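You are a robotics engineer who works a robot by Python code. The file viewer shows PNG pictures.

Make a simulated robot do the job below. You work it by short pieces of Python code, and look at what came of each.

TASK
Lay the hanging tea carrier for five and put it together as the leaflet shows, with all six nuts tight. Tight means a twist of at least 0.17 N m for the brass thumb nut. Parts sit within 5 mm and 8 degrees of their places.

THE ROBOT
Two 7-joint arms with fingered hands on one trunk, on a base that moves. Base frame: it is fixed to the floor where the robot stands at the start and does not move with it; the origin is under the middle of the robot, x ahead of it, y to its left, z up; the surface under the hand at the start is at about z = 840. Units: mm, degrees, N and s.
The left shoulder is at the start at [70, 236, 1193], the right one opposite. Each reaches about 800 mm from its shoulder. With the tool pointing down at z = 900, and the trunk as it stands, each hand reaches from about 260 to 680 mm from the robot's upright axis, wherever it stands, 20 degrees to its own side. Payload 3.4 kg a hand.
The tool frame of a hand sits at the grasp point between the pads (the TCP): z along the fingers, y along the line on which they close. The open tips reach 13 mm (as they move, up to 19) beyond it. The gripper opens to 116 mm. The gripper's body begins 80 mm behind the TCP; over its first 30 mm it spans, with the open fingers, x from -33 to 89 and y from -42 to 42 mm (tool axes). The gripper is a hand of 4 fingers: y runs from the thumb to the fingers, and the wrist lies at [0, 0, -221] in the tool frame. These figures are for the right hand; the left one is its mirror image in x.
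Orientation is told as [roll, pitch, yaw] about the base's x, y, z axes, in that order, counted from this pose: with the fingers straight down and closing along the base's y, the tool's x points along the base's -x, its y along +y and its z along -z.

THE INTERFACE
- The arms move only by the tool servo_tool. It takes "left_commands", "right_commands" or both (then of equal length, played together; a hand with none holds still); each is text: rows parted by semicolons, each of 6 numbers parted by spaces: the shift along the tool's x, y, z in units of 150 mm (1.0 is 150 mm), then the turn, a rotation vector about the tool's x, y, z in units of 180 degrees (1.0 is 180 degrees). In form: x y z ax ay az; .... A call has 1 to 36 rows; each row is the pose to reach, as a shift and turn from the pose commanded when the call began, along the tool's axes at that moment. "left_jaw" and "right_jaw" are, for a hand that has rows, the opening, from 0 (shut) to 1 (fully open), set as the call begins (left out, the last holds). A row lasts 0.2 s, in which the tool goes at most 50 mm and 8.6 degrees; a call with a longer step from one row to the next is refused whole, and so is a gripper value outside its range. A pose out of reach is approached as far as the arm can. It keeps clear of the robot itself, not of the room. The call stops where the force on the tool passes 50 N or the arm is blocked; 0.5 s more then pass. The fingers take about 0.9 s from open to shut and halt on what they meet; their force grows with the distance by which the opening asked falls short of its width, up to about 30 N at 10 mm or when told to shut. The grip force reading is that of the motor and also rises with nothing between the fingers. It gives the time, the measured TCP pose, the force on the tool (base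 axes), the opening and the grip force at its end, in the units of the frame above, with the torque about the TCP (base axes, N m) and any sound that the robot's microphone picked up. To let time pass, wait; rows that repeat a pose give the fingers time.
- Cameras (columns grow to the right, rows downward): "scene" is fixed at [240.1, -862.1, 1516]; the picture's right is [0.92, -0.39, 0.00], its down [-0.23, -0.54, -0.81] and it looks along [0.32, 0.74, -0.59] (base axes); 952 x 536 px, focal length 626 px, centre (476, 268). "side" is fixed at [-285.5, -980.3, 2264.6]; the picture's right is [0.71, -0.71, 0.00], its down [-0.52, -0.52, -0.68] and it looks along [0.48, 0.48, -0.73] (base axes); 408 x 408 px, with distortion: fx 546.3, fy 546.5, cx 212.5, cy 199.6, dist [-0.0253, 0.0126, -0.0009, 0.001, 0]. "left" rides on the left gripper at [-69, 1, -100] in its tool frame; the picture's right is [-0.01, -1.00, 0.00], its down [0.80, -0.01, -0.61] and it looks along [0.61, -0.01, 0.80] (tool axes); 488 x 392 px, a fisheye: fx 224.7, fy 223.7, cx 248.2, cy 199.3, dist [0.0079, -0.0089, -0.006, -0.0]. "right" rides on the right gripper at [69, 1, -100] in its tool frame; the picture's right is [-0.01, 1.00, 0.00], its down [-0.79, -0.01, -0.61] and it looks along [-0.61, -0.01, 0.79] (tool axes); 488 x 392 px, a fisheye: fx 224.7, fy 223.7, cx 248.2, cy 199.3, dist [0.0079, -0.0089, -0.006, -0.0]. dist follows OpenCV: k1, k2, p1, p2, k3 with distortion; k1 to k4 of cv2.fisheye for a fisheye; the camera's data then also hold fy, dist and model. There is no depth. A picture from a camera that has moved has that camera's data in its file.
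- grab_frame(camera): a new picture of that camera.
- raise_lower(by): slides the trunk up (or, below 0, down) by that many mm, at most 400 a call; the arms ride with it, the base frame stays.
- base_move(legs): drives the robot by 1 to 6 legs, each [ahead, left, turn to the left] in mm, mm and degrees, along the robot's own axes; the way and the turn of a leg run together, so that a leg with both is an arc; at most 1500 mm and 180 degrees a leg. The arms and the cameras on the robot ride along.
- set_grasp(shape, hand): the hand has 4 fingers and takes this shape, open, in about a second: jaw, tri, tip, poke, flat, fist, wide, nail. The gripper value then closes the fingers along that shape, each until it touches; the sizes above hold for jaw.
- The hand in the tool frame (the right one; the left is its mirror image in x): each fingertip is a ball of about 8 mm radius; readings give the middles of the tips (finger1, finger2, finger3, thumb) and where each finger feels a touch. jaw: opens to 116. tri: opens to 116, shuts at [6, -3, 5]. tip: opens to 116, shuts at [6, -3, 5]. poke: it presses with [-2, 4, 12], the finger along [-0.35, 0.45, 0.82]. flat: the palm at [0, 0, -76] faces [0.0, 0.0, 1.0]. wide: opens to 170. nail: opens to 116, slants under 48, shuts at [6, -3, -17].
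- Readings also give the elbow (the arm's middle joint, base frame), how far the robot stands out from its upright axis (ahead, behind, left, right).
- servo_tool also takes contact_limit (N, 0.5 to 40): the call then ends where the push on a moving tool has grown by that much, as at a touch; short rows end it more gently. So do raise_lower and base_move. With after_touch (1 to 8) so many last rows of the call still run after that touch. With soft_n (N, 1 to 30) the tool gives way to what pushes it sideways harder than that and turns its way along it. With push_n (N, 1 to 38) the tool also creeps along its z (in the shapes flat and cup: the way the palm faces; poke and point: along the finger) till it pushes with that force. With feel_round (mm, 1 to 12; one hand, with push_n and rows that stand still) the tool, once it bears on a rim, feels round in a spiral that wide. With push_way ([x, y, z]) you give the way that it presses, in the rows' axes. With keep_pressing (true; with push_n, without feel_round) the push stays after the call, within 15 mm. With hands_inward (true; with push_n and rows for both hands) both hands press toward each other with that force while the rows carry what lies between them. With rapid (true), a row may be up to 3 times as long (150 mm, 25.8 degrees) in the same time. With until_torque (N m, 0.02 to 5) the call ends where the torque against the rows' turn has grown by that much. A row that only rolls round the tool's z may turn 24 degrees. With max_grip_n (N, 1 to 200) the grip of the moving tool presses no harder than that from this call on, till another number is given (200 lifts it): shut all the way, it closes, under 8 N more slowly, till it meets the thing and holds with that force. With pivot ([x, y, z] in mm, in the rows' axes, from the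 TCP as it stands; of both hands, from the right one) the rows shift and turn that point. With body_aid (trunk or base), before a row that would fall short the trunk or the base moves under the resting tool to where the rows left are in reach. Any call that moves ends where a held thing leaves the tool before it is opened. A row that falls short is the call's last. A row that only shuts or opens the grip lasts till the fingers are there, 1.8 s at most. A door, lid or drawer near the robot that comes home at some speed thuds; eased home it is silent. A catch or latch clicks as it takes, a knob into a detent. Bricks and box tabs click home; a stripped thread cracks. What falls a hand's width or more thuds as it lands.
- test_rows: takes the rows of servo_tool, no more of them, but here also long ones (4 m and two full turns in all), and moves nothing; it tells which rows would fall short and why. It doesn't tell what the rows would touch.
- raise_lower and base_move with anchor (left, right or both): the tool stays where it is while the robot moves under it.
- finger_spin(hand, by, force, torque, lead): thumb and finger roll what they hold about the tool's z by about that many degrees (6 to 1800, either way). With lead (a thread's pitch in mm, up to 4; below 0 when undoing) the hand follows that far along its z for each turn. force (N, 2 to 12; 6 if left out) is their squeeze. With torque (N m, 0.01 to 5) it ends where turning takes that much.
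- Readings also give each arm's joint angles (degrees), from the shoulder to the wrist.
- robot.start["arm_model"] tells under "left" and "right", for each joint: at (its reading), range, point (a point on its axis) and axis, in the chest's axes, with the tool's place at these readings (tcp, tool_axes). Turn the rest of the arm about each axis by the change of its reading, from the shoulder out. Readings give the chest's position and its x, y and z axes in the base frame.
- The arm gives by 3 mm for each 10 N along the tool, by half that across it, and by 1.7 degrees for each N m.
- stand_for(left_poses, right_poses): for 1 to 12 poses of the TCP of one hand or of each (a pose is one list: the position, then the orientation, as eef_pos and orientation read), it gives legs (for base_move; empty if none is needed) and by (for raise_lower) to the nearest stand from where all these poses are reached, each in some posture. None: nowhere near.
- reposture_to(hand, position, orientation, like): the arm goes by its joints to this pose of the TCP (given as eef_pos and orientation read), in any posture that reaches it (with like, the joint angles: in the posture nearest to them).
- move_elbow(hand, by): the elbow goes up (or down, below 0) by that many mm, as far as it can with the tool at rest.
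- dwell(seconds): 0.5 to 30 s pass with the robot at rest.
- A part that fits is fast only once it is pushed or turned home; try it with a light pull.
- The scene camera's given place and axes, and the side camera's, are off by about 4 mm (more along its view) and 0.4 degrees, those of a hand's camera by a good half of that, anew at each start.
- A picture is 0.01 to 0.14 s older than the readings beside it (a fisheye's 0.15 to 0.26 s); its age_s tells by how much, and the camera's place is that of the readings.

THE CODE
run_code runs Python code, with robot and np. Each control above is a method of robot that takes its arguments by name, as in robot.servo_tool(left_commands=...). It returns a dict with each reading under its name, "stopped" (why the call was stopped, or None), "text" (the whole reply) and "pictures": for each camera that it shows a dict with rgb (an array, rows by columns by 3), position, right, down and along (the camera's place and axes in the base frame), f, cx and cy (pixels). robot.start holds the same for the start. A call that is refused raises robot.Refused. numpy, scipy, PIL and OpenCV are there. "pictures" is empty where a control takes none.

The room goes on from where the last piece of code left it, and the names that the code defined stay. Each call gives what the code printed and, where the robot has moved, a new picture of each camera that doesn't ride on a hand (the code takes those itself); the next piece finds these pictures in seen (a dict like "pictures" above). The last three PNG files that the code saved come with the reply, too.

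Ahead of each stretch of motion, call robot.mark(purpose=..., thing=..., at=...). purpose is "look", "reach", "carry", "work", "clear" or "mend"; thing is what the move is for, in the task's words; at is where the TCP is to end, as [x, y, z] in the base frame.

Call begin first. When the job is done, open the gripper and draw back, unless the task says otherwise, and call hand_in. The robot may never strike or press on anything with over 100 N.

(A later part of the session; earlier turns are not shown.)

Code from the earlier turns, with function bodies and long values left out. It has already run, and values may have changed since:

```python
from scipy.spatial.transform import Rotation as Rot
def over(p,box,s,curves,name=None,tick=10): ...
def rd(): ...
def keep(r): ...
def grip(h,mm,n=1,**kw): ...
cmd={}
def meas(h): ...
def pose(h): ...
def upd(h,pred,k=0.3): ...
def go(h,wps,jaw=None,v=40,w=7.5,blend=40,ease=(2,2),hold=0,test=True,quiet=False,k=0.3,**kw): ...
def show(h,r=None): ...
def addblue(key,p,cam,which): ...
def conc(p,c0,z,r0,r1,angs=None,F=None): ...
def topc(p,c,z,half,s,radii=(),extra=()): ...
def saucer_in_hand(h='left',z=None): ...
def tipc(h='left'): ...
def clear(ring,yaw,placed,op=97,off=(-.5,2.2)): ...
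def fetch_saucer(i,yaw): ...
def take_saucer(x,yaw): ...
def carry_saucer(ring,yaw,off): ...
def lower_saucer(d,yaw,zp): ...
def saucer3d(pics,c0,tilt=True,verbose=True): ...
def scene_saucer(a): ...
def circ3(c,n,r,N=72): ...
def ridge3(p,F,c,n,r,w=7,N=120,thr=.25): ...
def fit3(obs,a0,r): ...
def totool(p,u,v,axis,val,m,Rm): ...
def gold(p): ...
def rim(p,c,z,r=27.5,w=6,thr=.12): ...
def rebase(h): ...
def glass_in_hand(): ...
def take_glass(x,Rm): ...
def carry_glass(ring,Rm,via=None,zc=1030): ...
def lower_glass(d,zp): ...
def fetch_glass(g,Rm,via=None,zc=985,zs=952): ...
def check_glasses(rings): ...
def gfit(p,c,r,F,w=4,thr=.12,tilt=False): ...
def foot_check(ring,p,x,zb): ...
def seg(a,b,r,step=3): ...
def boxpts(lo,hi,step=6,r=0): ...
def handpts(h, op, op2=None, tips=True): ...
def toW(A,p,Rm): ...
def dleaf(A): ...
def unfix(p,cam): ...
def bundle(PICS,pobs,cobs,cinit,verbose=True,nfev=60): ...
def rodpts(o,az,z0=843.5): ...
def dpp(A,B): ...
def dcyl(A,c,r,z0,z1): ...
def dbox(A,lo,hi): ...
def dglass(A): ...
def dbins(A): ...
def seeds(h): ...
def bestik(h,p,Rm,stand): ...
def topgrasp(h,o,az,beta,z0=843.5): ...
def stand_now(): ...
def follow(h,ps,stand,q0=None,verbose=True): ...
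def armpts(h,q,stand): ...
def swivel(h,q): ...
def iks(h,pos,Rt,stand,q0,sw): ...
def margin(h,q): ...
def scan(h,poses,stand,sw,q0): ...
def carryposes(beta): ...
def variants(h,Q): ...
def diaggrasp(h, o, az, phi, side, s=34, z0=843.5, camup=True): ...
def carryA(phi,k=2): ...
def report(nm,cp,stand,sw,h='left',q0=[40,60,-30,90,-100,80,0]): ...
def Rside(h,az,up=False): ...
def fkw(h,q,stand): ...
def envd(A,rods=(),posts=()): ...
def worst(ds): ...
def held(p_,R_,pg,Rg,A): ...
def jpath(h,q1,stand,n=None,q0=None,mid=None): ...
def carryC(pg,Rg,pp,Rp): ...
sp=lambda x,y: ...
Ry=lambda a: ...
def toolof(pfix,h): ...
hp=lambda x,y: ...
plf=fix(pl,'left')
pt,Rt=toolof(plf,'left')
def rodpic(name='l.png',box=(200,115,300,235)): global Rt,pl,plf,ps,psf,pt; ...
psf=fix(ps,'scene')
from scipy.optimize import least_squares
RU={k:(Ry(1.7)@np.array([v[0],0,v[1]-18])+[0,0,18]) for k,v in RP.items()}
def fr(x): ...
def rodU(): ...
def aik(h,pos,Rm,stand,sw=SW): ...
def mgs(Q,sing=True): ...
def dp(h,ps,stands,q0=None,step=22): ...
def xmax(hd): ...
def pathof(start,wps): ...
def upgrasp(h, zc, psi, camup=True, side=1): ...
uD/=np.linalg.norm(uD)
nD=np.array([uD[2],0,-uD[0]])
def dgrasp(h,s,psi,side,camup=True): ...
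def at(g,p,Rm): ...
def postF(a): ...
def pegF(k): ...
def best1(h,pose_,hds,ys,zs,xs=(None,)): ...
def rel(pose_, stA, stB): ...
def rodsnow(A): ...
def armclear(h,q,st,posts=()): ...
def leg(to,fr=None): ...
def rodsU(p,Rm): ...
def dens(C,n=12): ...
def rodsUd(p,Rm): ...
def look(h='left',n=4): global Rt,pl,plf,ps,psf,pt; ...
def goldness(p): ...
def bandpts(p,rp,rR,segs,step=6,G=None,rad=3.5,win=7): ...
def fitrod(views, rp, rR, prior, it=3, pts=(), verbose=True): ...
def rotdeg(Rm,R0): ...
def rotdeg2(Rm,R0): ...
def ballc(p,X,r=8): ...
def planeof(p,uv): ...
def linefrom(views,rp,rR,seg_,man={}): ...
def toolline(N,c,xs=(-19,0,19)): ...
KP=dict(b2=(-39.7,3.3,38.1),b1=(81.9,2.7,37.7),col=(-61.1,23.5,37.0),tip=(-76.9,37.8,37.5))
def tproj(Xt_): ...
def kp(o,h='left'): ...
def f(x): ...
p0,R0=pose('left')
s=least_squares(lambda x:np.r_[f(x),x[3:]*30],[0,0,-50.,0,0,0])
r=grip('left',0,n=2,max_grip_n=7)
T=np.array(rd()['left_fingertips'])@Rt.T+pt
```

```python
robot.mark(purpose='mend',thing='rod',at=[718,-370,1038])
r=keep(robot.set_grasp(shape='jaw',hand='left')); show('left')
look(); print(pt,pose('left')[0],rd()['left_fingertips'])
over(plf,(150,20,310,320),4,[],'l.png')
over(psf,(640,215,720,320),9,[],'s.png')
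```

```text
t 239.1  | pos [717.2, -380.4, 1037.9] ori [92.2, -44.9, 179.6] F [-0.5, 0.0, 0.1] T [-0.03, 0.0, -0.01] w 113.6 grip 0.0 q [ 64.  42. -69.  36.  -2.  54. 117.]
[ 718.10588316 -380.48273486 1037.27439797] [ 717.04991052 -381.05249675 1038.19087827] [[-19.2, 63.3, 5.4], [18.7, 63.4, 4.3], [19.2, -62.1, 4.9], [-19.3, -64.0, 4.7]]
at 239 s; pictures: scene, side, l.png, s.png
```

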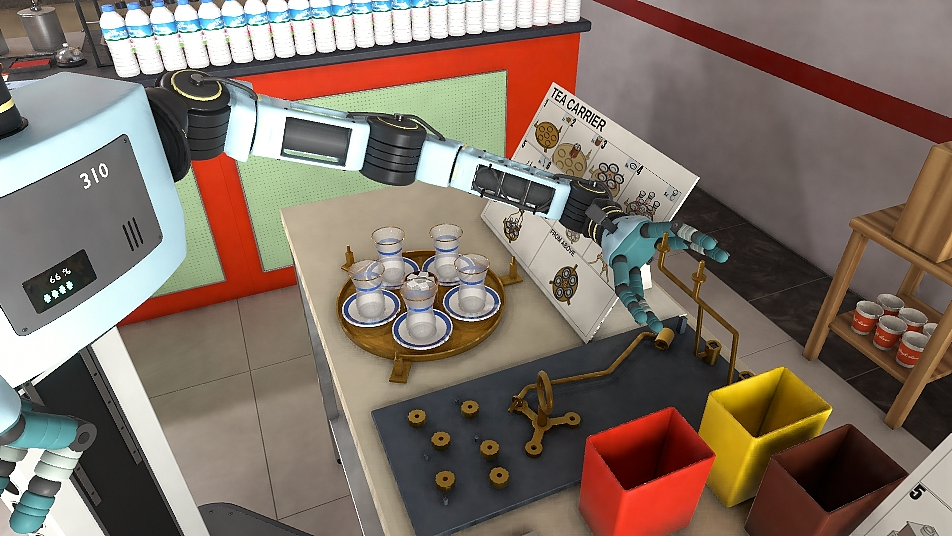

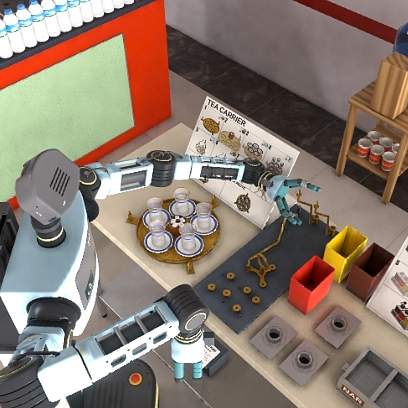

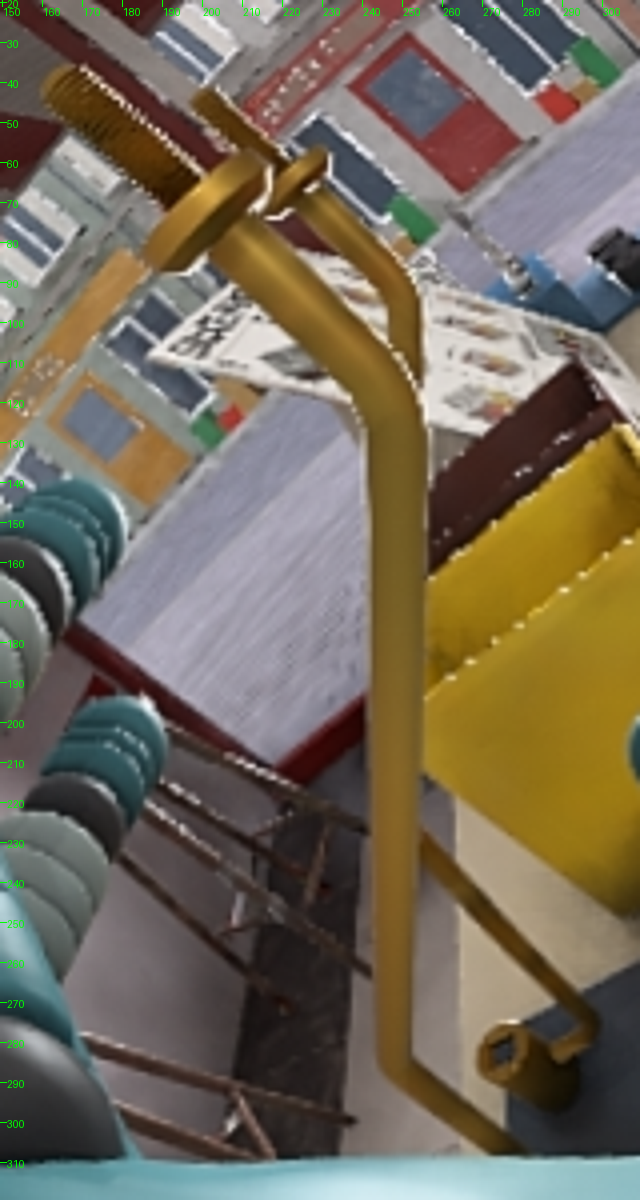

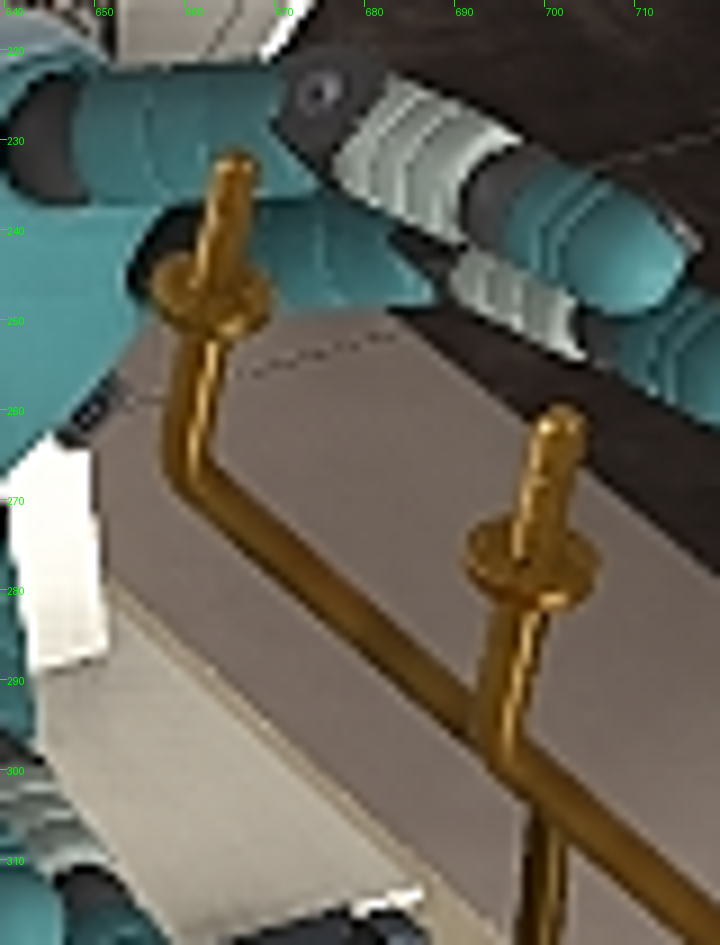

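```python
new=dict(b2=(247.3,118.0),b1=(248.0,285.0),col=(201.3,72.5),tip=(163.5,40.0))
K=kp(dict(b2=(new['b2'],(660.2,267.3)),b1=(new['b1'],(700.5,303.3)),col=(new['col'],(663.0,247.0)),tip=(new['tip'],(665.8,232.6))))
s=least_squares(lambda x:np.r_[f(x),x[3:]*30],[0,0,-45.,0,0,0]); print(s.x[:3]+[0,3.1,37.5],np.degrees(s.x[3:]),s.fun.round(1))
```

```text
b2 [ 689.3 -375.3 1065.9] [1.3, 1.3] [-40.6   0.2  -4.9]
b1 [ 775.  -371.8  979. ] [1.2, 1.2] [81.4 -1.  -9.3]
col [ 688.4 -373.1 1093.8] [0.3, 0.3] [-60.9  19.5  -6.3]
tip [ 687.8 -373.4 1115.1] [0.7, 0.7] [-76.3  34.1  -5.4]
[-0.01876418 -0.05071443 -5.2209641 ] [-0.93056419  2.49442681 -0.27917209] [ 0.7  0.8  0.1 -0.4 -1.7 -0.6  1.  -0.  -0.5  1.3 -0.1]
at 239 s; pictures: none, as the robot has not moved
```

```python
robot.mark(purpose='reach',thing='rod',at=[717,-368,1038])
p0,R0=pose('left')
r=go('left',[(p0+R0@[0,-0.5,-12.2],R0@Ry(2.3))],jaw=12,v=4,ease=(1,1),hold=4,k=0)
look(); print(pt,pose('left')[0],rd()['left_fingertips'])
T=np.array(rd()['left_fingertips'])@Rt.T+pt
over(plf,(150,20,310,320),4,[t[None] for t in T],'l.png')
over(psf,(640,215,720,320),9,[ballc(psf,t) for t in T],'s.png')
```

```text
t 241.5  | pos [716.9, -367.6, 1035.4] ori [89.9, -44.8, -177.2] F [1.7, -1.1, 0.9] T [0.01, 0.0, -0.01] w 12.0 grip 0.2 q [ 63.  48. -69.  45.  -2.  49. 118.]
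      left_mean force: [-0.03, -0.17, 0.03] / left_touch: [[-19.1, 4.5, 2.4], [19.0, 3.1, 2.9], [19.6, -2.8, 2.5], [-18.0, -2.9, 3.3]]
[ 716.29202435 -366.76423985 1035.33707444] [ 716.45754354 -368.87747605 1037.47815653] [[-18.9, 11.0, 2.7], [18.9, 11.1, 3.2], [19.1, -10.1, 2.2], [-19.3, -9.3, 3.1]]
at 242 s; pictures: scene, side, l.png, s.png
```

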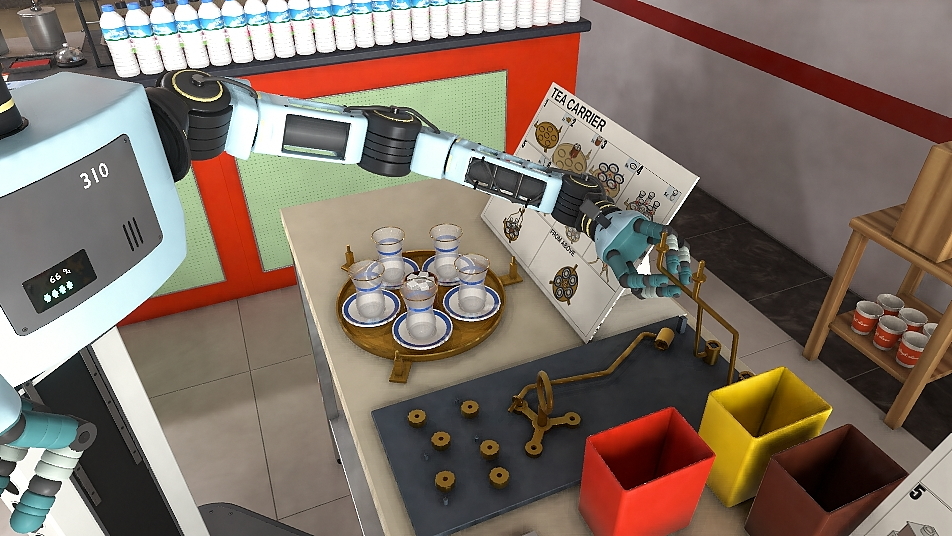

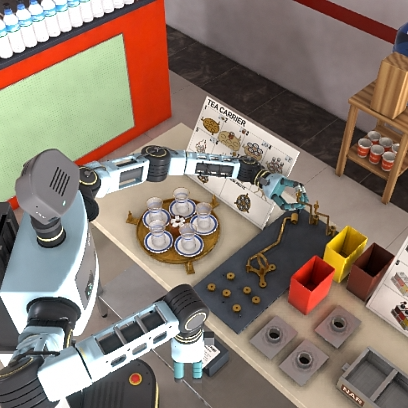

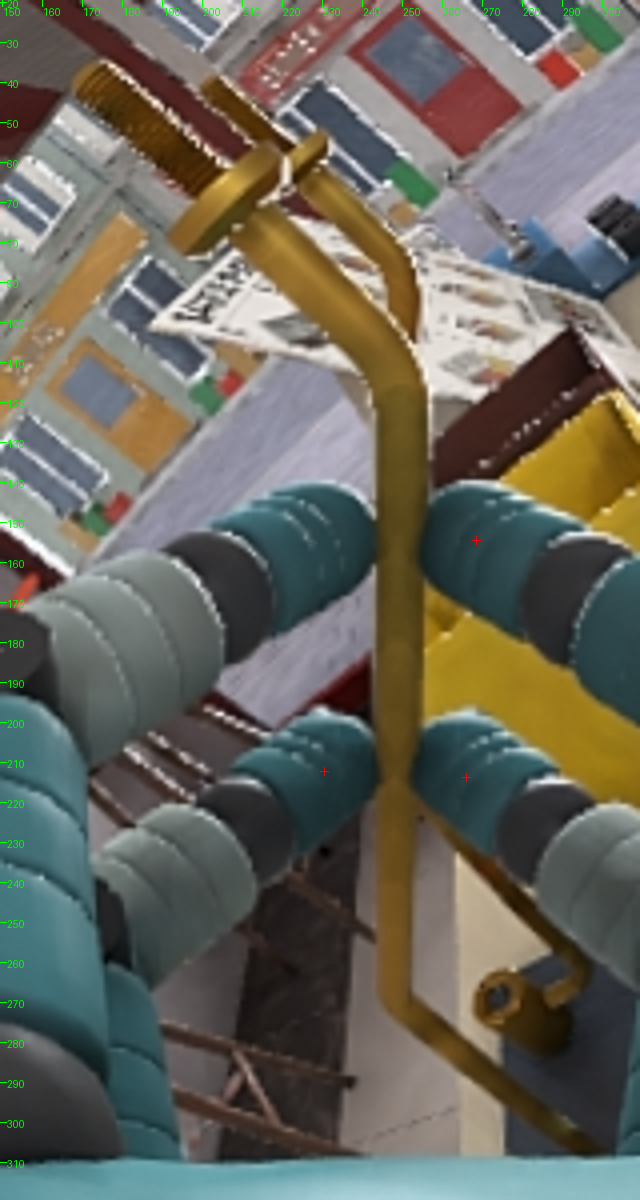

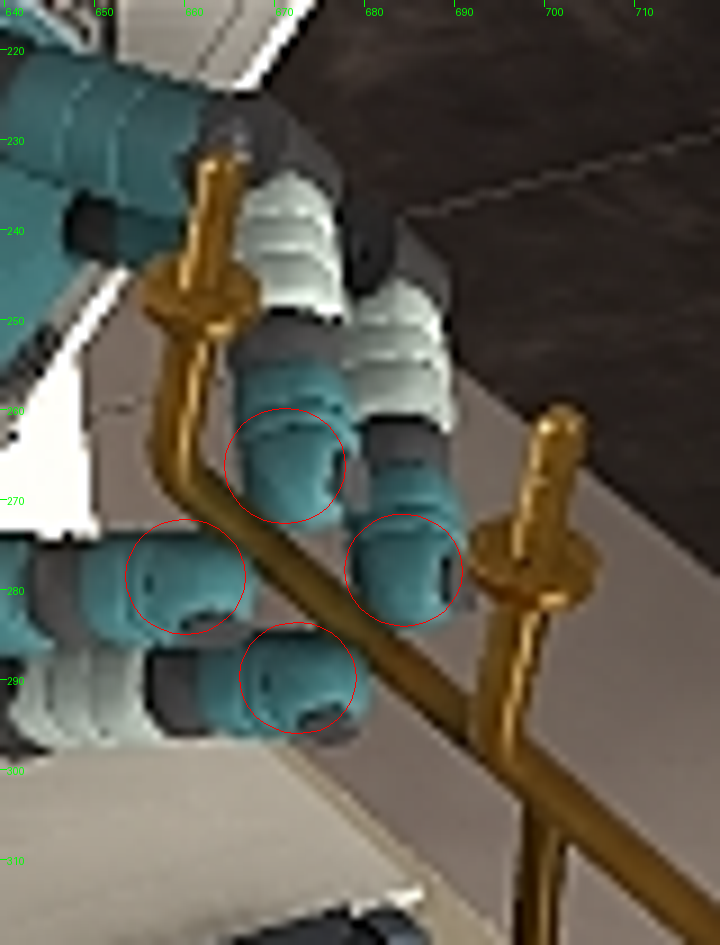

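```python
new=dict(b2=(248.5,110.0),b1=(248.0,270.7),col=(205.3,69.0),tip=(170.8,39.0))
K=kp(dict(b2=(new['b2'],(659.0,268.0)),b1=(new['b1'],(700.0,303.3)),col=(new['col'],(661.8,247.7)),tip=(new['tip'],(664.2,232.8))))
s=least_squares(lambda x:np.r_[f(x),x[3:]*30],[0,0,-35.,0,0,0]); print(s.x[:3]+[0,3.1,37.5],np.degrees(s.x[3:]),s.fun.round(1))
r=keep(robot.dwell(seconds=0.5)); show('left'); print(r['left_fingertips'])
```

```text
b2 [ 687.6 -374.9 1064.5] [0.7, 0.7] [-41.2   0.3   6.8]
b1 [ 775.8 -369.8  976.3] [0.3, 0.3] [83.7 -0.2  5.7]
col [ 686.9 -373.  1092.9] [0.1, 0.1] [-61.6  20.    4.8]
tip [ 686.1 -372.8 1114.4] [0.3, 0.3] [-77.3  34.7   4.6]
[-0.83870029 -0.35025746  5.749068  ] [-0.90043822  1.16318863 -0.31867894] [-0.1  1.1  0.4 -0.3 -1.1 -0.7  0.9 -0.2 -0.5  0.6 -0.2]
t 242.1  | pos [716.5, -367.6, 1035.1] ori [89.9, -44.8, -177.2] F [-0.6, -0.6, -0.2] T [-0.01, -0.01, 0.01] w 13.5 grip 0.2 q [ 63.  48. -69.  45.  -2.  49. 118.]
      left_mean force: [-0.11, 0.04, 0.11]
[[-19.4, 14.2, 5.3], [19.1, 14.1, 5.2], [19.2, -14.7, 5.0], [-19.3, -14.0, 3.4]]
at 242 s; pictures: scene, side
```

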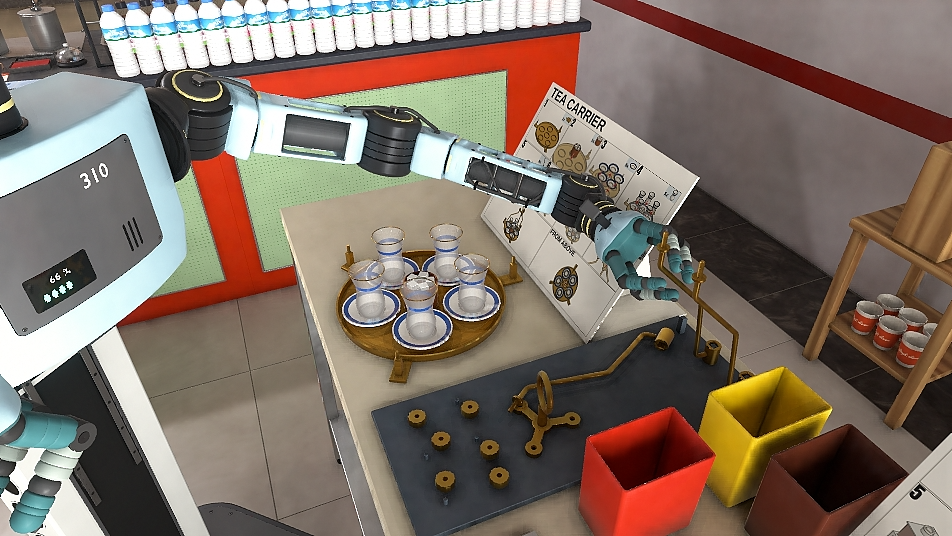

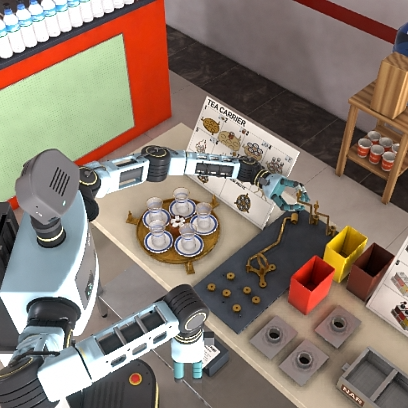

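```python
def touch(h='left'):
    r=rd(); t=r.get(h+'_touch'); T=np.array(r[h+'_fingertips'])
    l=[l for l in r['text'].split('\n') if l.startswith(h+'_touch')]
    if not l: print('no touch; tips',T.tolist()); return
    t=eval(l[0].split(':',1)[1].replace('-,','None,').replace('-]','None]'))
    print('tips',T.tolist(),'\n touch-tip dz',[None if a is None else round(a[2]-b[2],1) for a,b in zip(t,T)],'touch z',[None if a is None else a[2] for a in t])
p0,R0=pose('left')
r=go('left',[(p0+R0@[0,0,-2.4],None)],v=4,ease=(0,0),hold=1,k=0)
look(); ref=plf
over(plf,(150,20,310,320),4,[],'l0.png')
r=grip('left',0,n=3,max_grip_n=5); touch()
look()
over(plf,(150,20,310,320),4,[],'l.png')
```

```text
t 242.7  | pos [716.7, -365.6, 1035.9] ori [89.9, -44.8, -177.2] F [0.5, -0.7, -1.0] T [0.03, 0.04, 0.0] w 13.4 grip 0.0 q [ 62.  48. -69.  46.  -2.  48. 118.]
t 244.3  | pos [716.7, -365.6, 1035.7] ori [89.9, -44.9, -177.2] F [0.4, 0.3, -0.6] T [0.01, 0.03, -0.01] w 2.8 grip 5.0 q [ 62.  48. -69.  46.  -2.  48. 118.]
      left_mean force: [0.37, -0.04, 0.19] / left_touch: [[-19.3, 4.8, 6.3], [18.2, 4.5, 5.9], [19.1, -2.3, 5.9], [-19.0, -1.0, 5.7]]
tips [[-18.6, 11.3, 3.9], [19.3, 11.7, 4.1], [18.9, -6.9, 2.9], [-18.7, -6.9, 3.4]] 
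 touch-tip dz [np.float64(2.4), np.float64(1.8), np.float64(3.0), np.float64(2.3)] touch z [6.3, 5.9, 5.9, 5.7]
at 244 s; pictures: scene, side, l0.png, l.png
```

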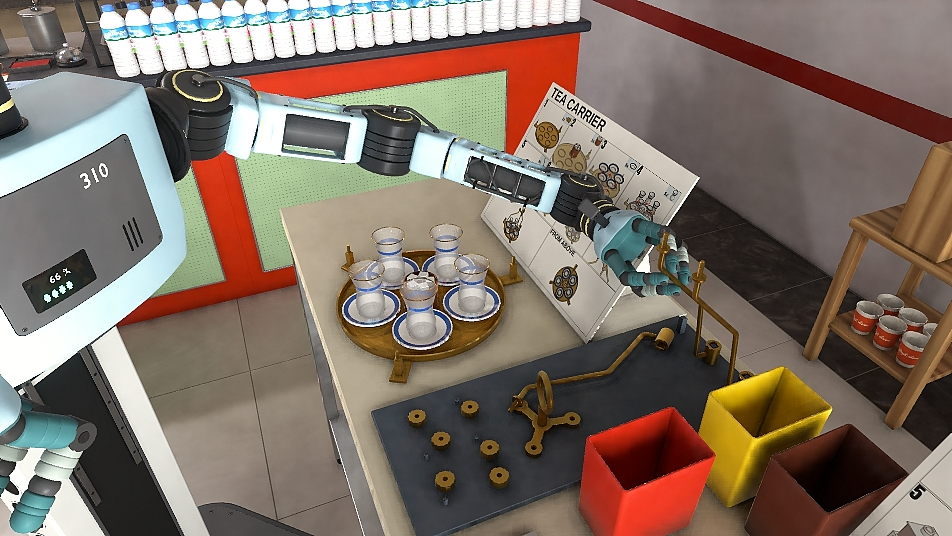

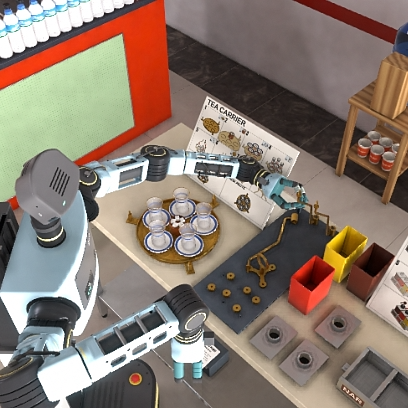

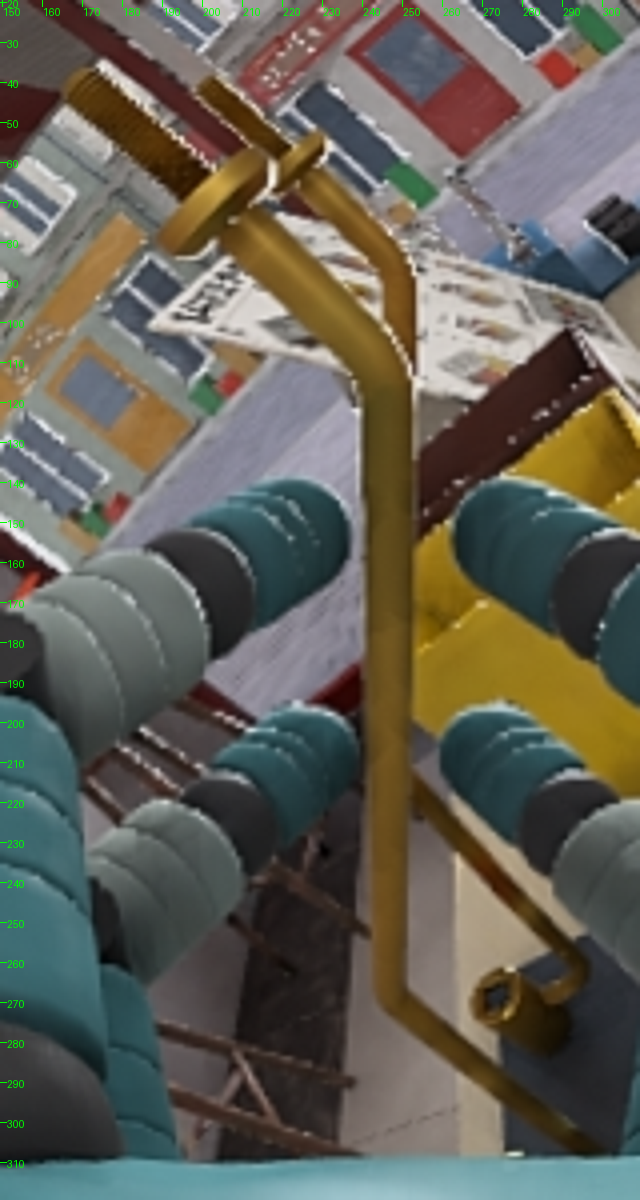

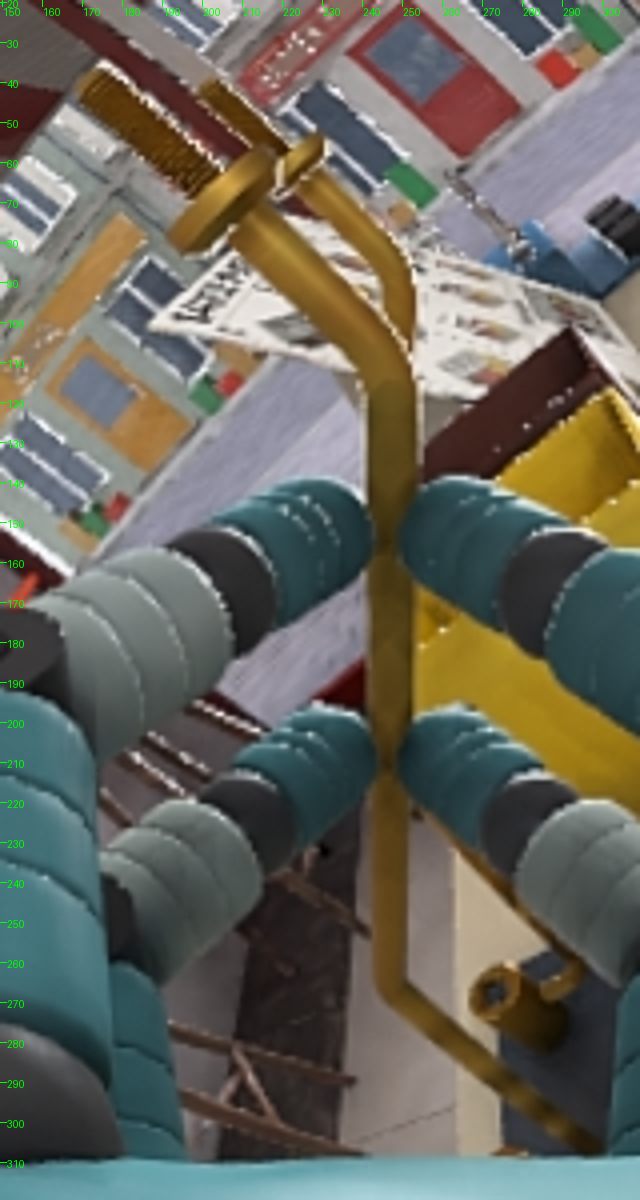

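```python
def Ft(h='left'):
    r=rd(); F=np.array(r.get(h+'_mean force',r[h+'_ft_force'])); return (meas(h)[1].T@F).round(2)
r=keep(robot.dwell(seconds=1.0)); print(Ft()); touch()
for i in range(2):
    p0,R0=pose('left')
    r=go('left',[(p0+R0@[0,0,2.5],None)],v=4,ease=(0,0),hold=4,k=0,quiet=True); print(r['left_eef_pos'],Ft(),r['left_grip_width'],r['left_finger_force']); touch()
look(); over(plf,(150,20,310,320),4,[],'l.png')
```

```text
[-0.32 -0.27 -0.25]
tips [[-18.6, 11.3, 3.9], [19.3, 11.7, 4.1], [18.9, -6.9, 2.9], [-18.7, -6.9, 3.4]] 
 touch-tip dz [np.float64(2.3), np.float64(1.9), np.float64(3.7), np.float64(3.3)] touch z [6.2, 6.0, 6.6, 6.7]
[716.6, -367.1, 1036.9] [-0.55  0.39 -0.91] 2.5 4.8
tips [[-19.2, 11.1, 4.0], [19.3, 11.7, 4.1], [18.9, -6.9, 2.9], [-18.7, -6.9, 3.4]] 
 touch-tip dz [np.float64(2.5), np.float64(1.7), np.float64(3.0), np.float64(2.9)] touch z [6.5, 5.8, 5.9, 6.3]
[717.2, -368.7, 1035.7] [ 0.03  0.92 -2.36] 2.5 5.2
tips [[-19.2, 11.1, 4.0], [19.3, 11.7, 4.1], [18.9, -6.9, 2.9], [-18.7, -6.9, 3.4]] 
 touch-tip dz [np.float64(2.7), np.float64(1.4), np.float64(2.4), np.float64(2.3)] touch z [6.7, 5.5, 5.3, 5.7]
at 248 s; pictures: scene, side, l.png
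```

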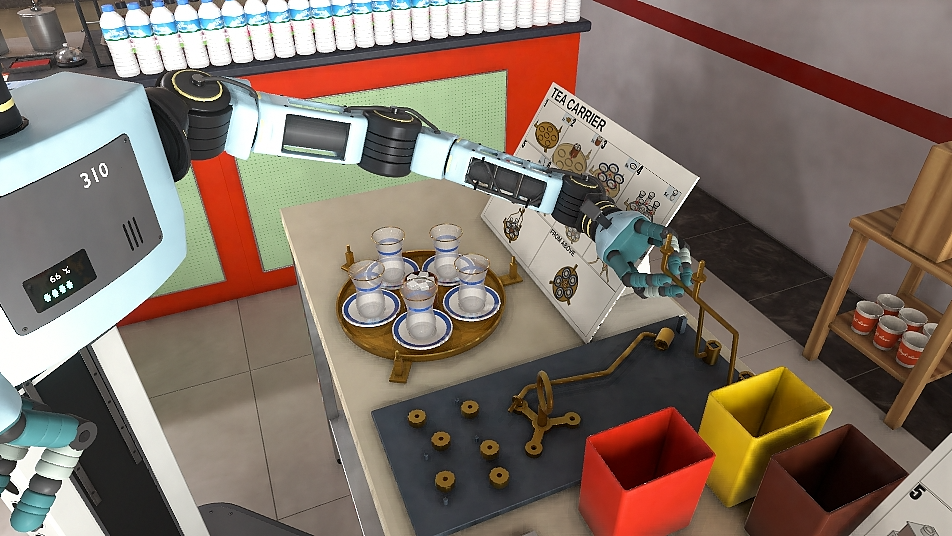

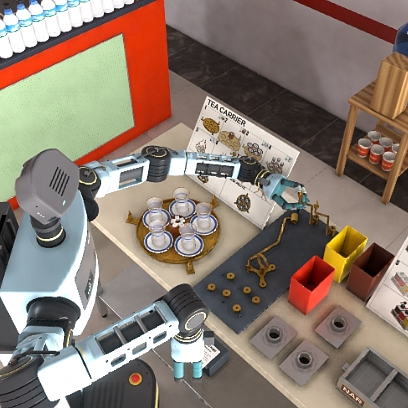

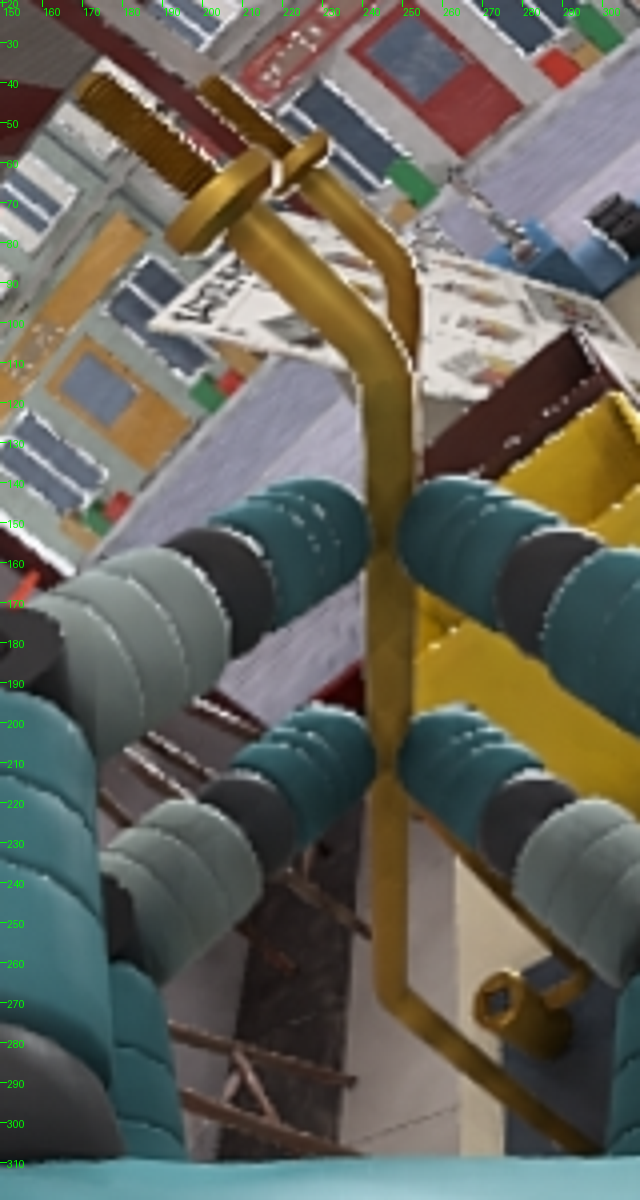

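```python
r=grip('left',12,n=4); touch()
look(); over(plf,(150,20,310,320),4,[],'l.png')
# automatic relative measure of the rod in the hand camera
KM={k:np.array(v)-[0,3.1,37.5] for k,v in KP.items()}
def handfit(p,x0=(0,0,5,0,0,0),verbose=True):
    # rod model in the tool frame by its diagonal, top and upright; returns shift and turn
    Rm0=np.array([[-uD[0],0,-uD[2]],[nD[0],0,nD[2]],[0,-1,0]]); p0_=-Rm0@(RU['b2']-uD*40)
    pt_,Rt_=toolof(p,'left')
    rp=pt_+Rt_@(Rot.from_rotvec(np.radians(x0[3:])).as_matrix()@p0_+x0[:3]); rR=Rt_@Rot.from_rotvec(np.radians(x0[3:])).as_matrix()@Rm0
    return rp,rR
print(rd()['left_fingertips'])
```

```text
t 249.1  | pos [717.2, -370.9, 1036.8] ori [89.9, -44.8, -177.1] F [-0.1, 0.0, -0.1] T [0.01, 0.01, 0.0] w 12.0 grip 0.0 q [ 63.  47. -69.  45.  -2.  48. 118.]
      left_mean force: [0.15, 0.94, 0.2]
no touch; tips [[-18.9, 13.8, 4.3], [19.2, 13.7, 3.8], [18.2, -14.6, 3.7], [-19.2, -14.3, 4.5]]
[[-18.9, 13.8, 4.3], [19.2, 13.7, 3.8], [18.2, -14.6, 3.7], [-19.2, -14.3, 4.5]]
at 249 s; pictures: scene, side, l.png
```

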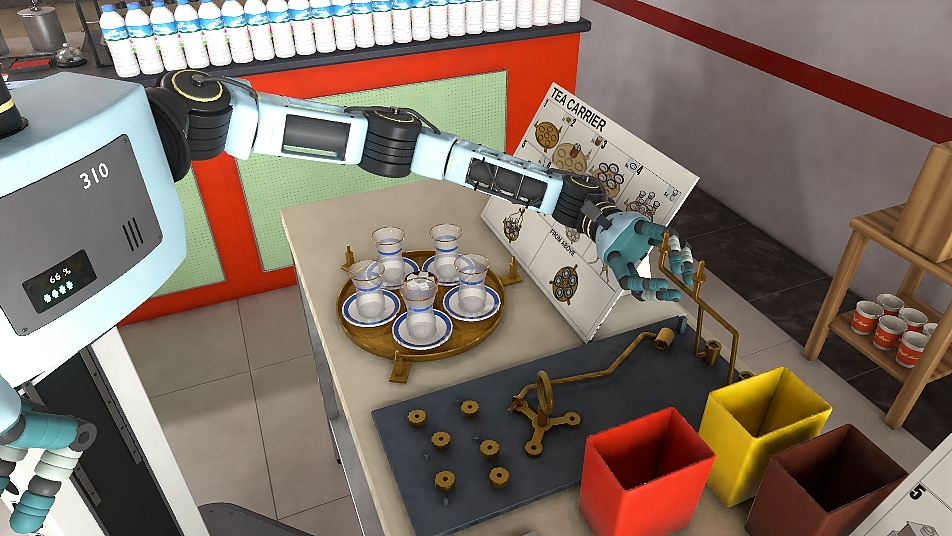

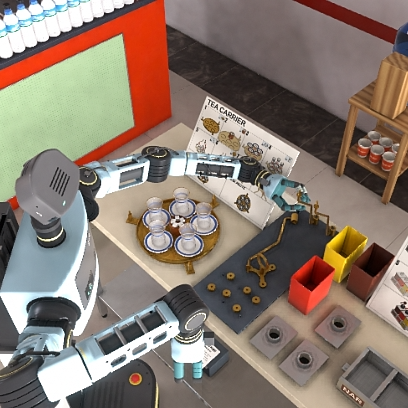

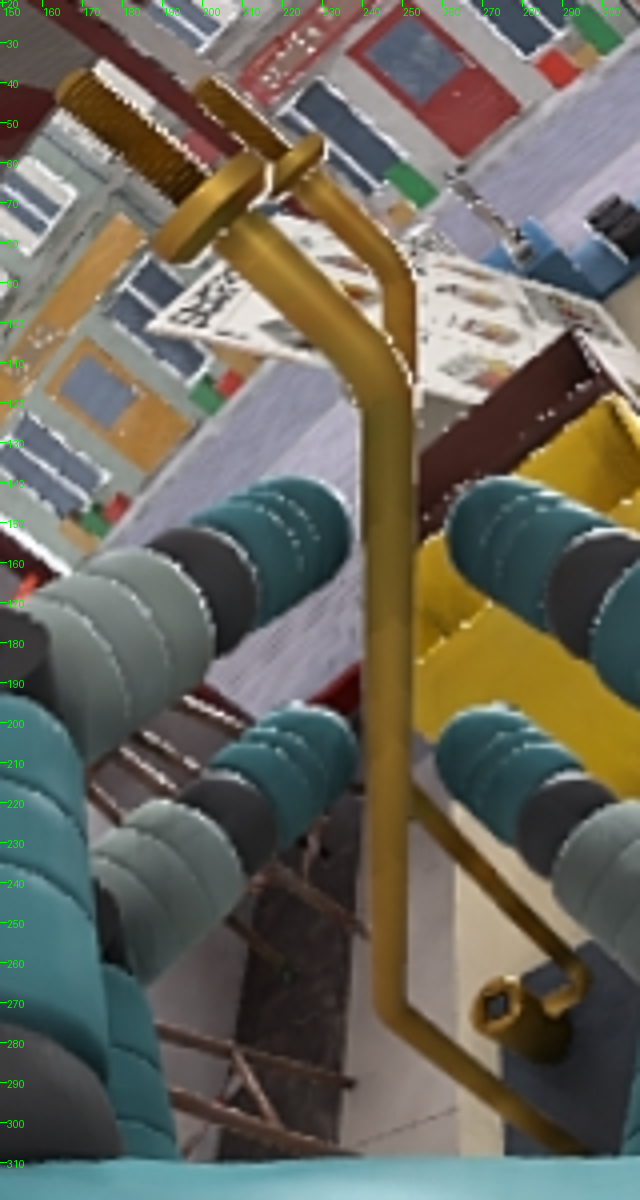

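```python
def kfit(d):
    global new; new=d
    s=least_squares(lambda x:np.r_[f(x),x[3:]*30],[0,0,-35.,0,0,0]); return (s.x[:3]+[0,3.1,37.5]).round(1),np.degrees(s.x[3:]).round(1)
print('before closing',kfit(dict(b2=(245,109.5),b1=(246.6,269),col=(202.7,69.5),tip=(169,40.3))))
print('closed, touch z 7.2',kfit(dict(b2=(246.5,108),b1=(246.6,267),col=(204.7,69),tip=(172,39.7))))
print('now',kfit(dict(b2=(245.3,112),b1=(246.6,272.5),col=(201.7,71),tip=(166.5,40.5))))
```

```text
before closing (array([-0.6,  1.1,  7.8]), array([-0.8,  1.3, -0.5]))
closed, touch z 7.2 (array([-0.7,  0.7,  9.8]), array([-0.8,  1.4, -0.3]))
now (array([-0.2,  1. ,  4.3]), array([-1.1,  1.1, -0.4]))
at 249 s; pictures: none, as the robot has not moved
```

```python
p0,R0=pose('left')
r=go('left',[(p0+R0@[0,1.3,-2.2],None)],v=4,ease=(0,0),hold=2,k=0)
look(); over(plf,(150,20,310,320),4,[],'l0.png')
r=grip('left',0,n=3,max_grip_n=5); touch()
look(); over(plf,(150,20,310,320),4,[],'l.png')
```

```text
t 249.8  | pos [717.4, -369.5, 1037.4] ori [89.9, -44.9, -177.2] F [-0.5, 0.8, 1.4] T [0.0, -0.01, 0.01] w 12.0 grip 0.1 q [ 63.  48. -69.  45.  -2.  48. 118.]
      left_mean force: [0.08, 0.19, 0.08]
t 251.2  | pos [717.5, -369.5, 1037.5] ori [89.9, -44.9, -177.2] F [0.7, 0.3, 0.4] T [0.03, 0.03, 0.0] w 3.8 grip 5.3 q [ 63.  48. -69.  45.  -2.  48. 118.]
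      left_mean force: [0.24, -0.12, 0.12] / left_touch: [[-19.1, 4.0, 2.3], [19.2, 2.7, 2.8], [19.0, -4.5, 2.6], [-18.3, -2.4, 3.5]]
tips [[-19.6, 8.9, 4.6], [19.0, 9.5, 3.9], [19.0, -8.9, 3.7], [-18.2, -9.0, 4.3]] 
 touch-tip dz [np.float64(-2.3), np.float64(-1.1), np.float64(-1.1), np.float64(-0.8)] touch z [2.3, 2.8, 2.6, 3.5]
at 251 s; pictures: scene, side, l0.png, l.png
```

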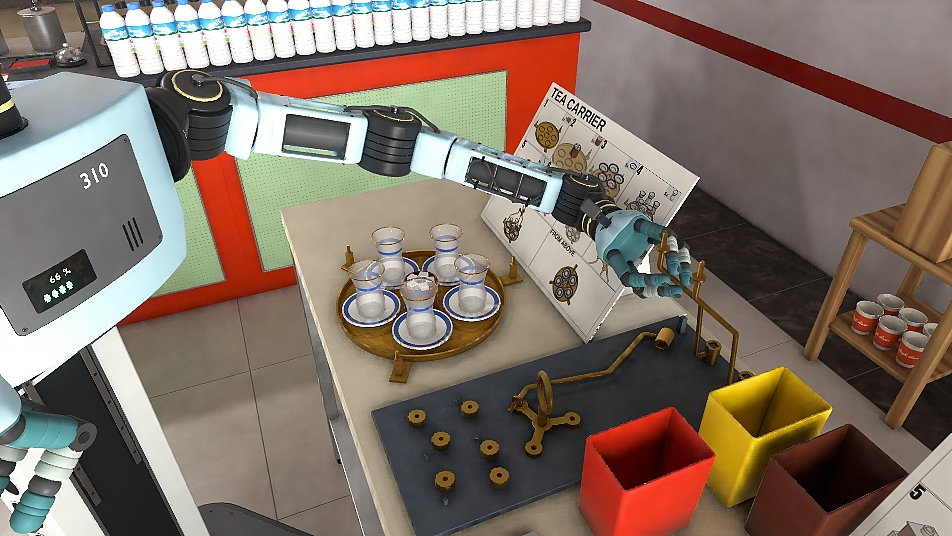

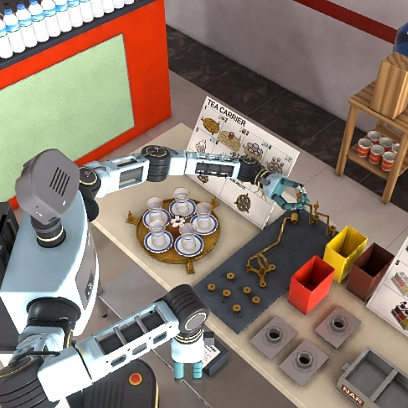

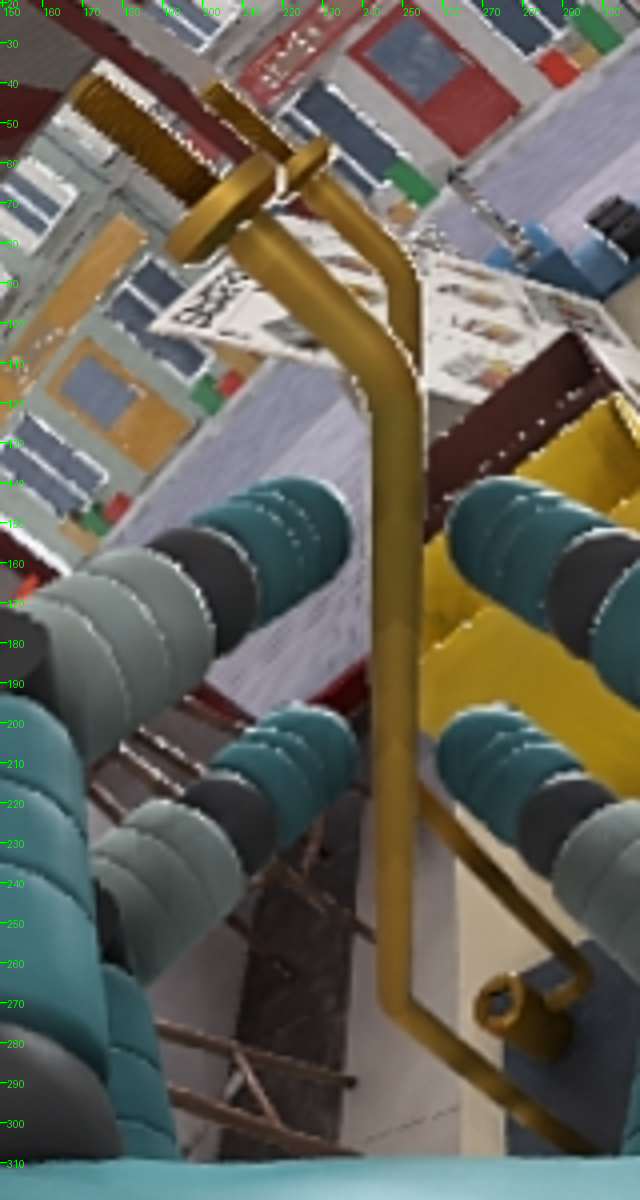

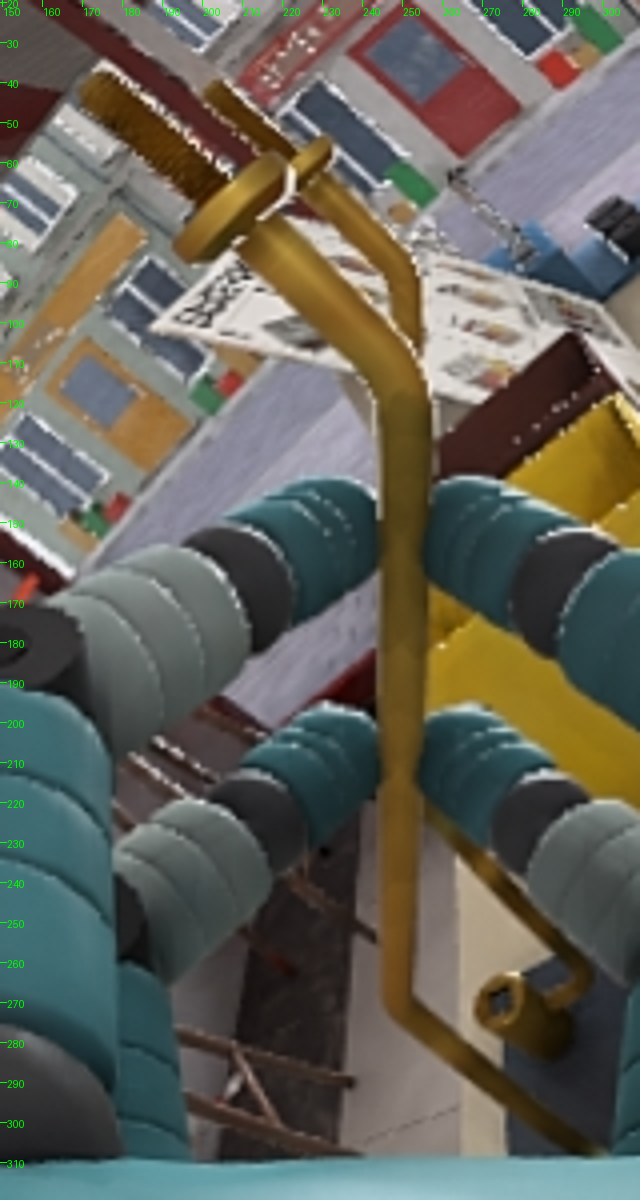

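```python
r=grip('left',11,n=1)
p0,R0=pose('left')
r=go('left',[(p0+R0@[0,0,-1.8],None)],v=4,ease=(0,0),hold=2,k=0)
look(); over(plf,(150,20,310,320),4,[],'l0.png')
r=grip('left',0,n=3,max_grip_n=5); touch()
look(); over(plf,(150,20,310,320),4,[],'l.png')
```

```text
t 252.2  | pos [717.4, -369.5, 1037.4] ori [89.9, -44.8, -177.3] F [-0.9, 0.5, -0.6] T [-0.01, 0.01, 0.01] w 10.8 grip 0.1 q [ 63.  48. -69.  45.  -2.  48. 118.]
      left_mean force: [-0.21, -0.05, -0.05]
t 252.9  | pos [717.0, -366.4, 1037.9] ori [89.9, -44.8, -177.3] F [-1.2, -0.6, 0.1] T [-0.01, 0.02, -0.03] w 11.4 grip 0.0 q [ 63.  48. -69.  46.  -2.  48. 118.]
      left_mean force: [-0.03, -0.39, 0.11]
t 254.2  | pos [717.0, -366.5, 1037.8] ori [89.9, -44.9, -177.2] F [0.1, 0.2, -0.7] T [-0.01, 0.0, 0.08] w 4.7 grip 4.9 q [ 63.  48. -69.  46.  -2.  48. 118.]
      left_mean force: [-0.06, 0.2, 0.17] / left_touch: [[-19.1, 3.9, 5.8], [18.0, 2.7, 5.1], [18.9, -4.2, 5.3], [-18.2, -3.6, 5.2]]
tips [[-19.0, 9.6, 3.9], [19.3, 9.2, 4.1], [19.0, -9.7, 3.9], [-19.3, -8.9, 4.1]] 
 touch-tip dz [np.float64(1.9), np.float64(1.0), np.float64(1.4), np.float64(1.1)] touch z [5.8, 5.1, 5.3, 5.2]
at 254 s; pictures: scene, side, l0.png, l.png
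```

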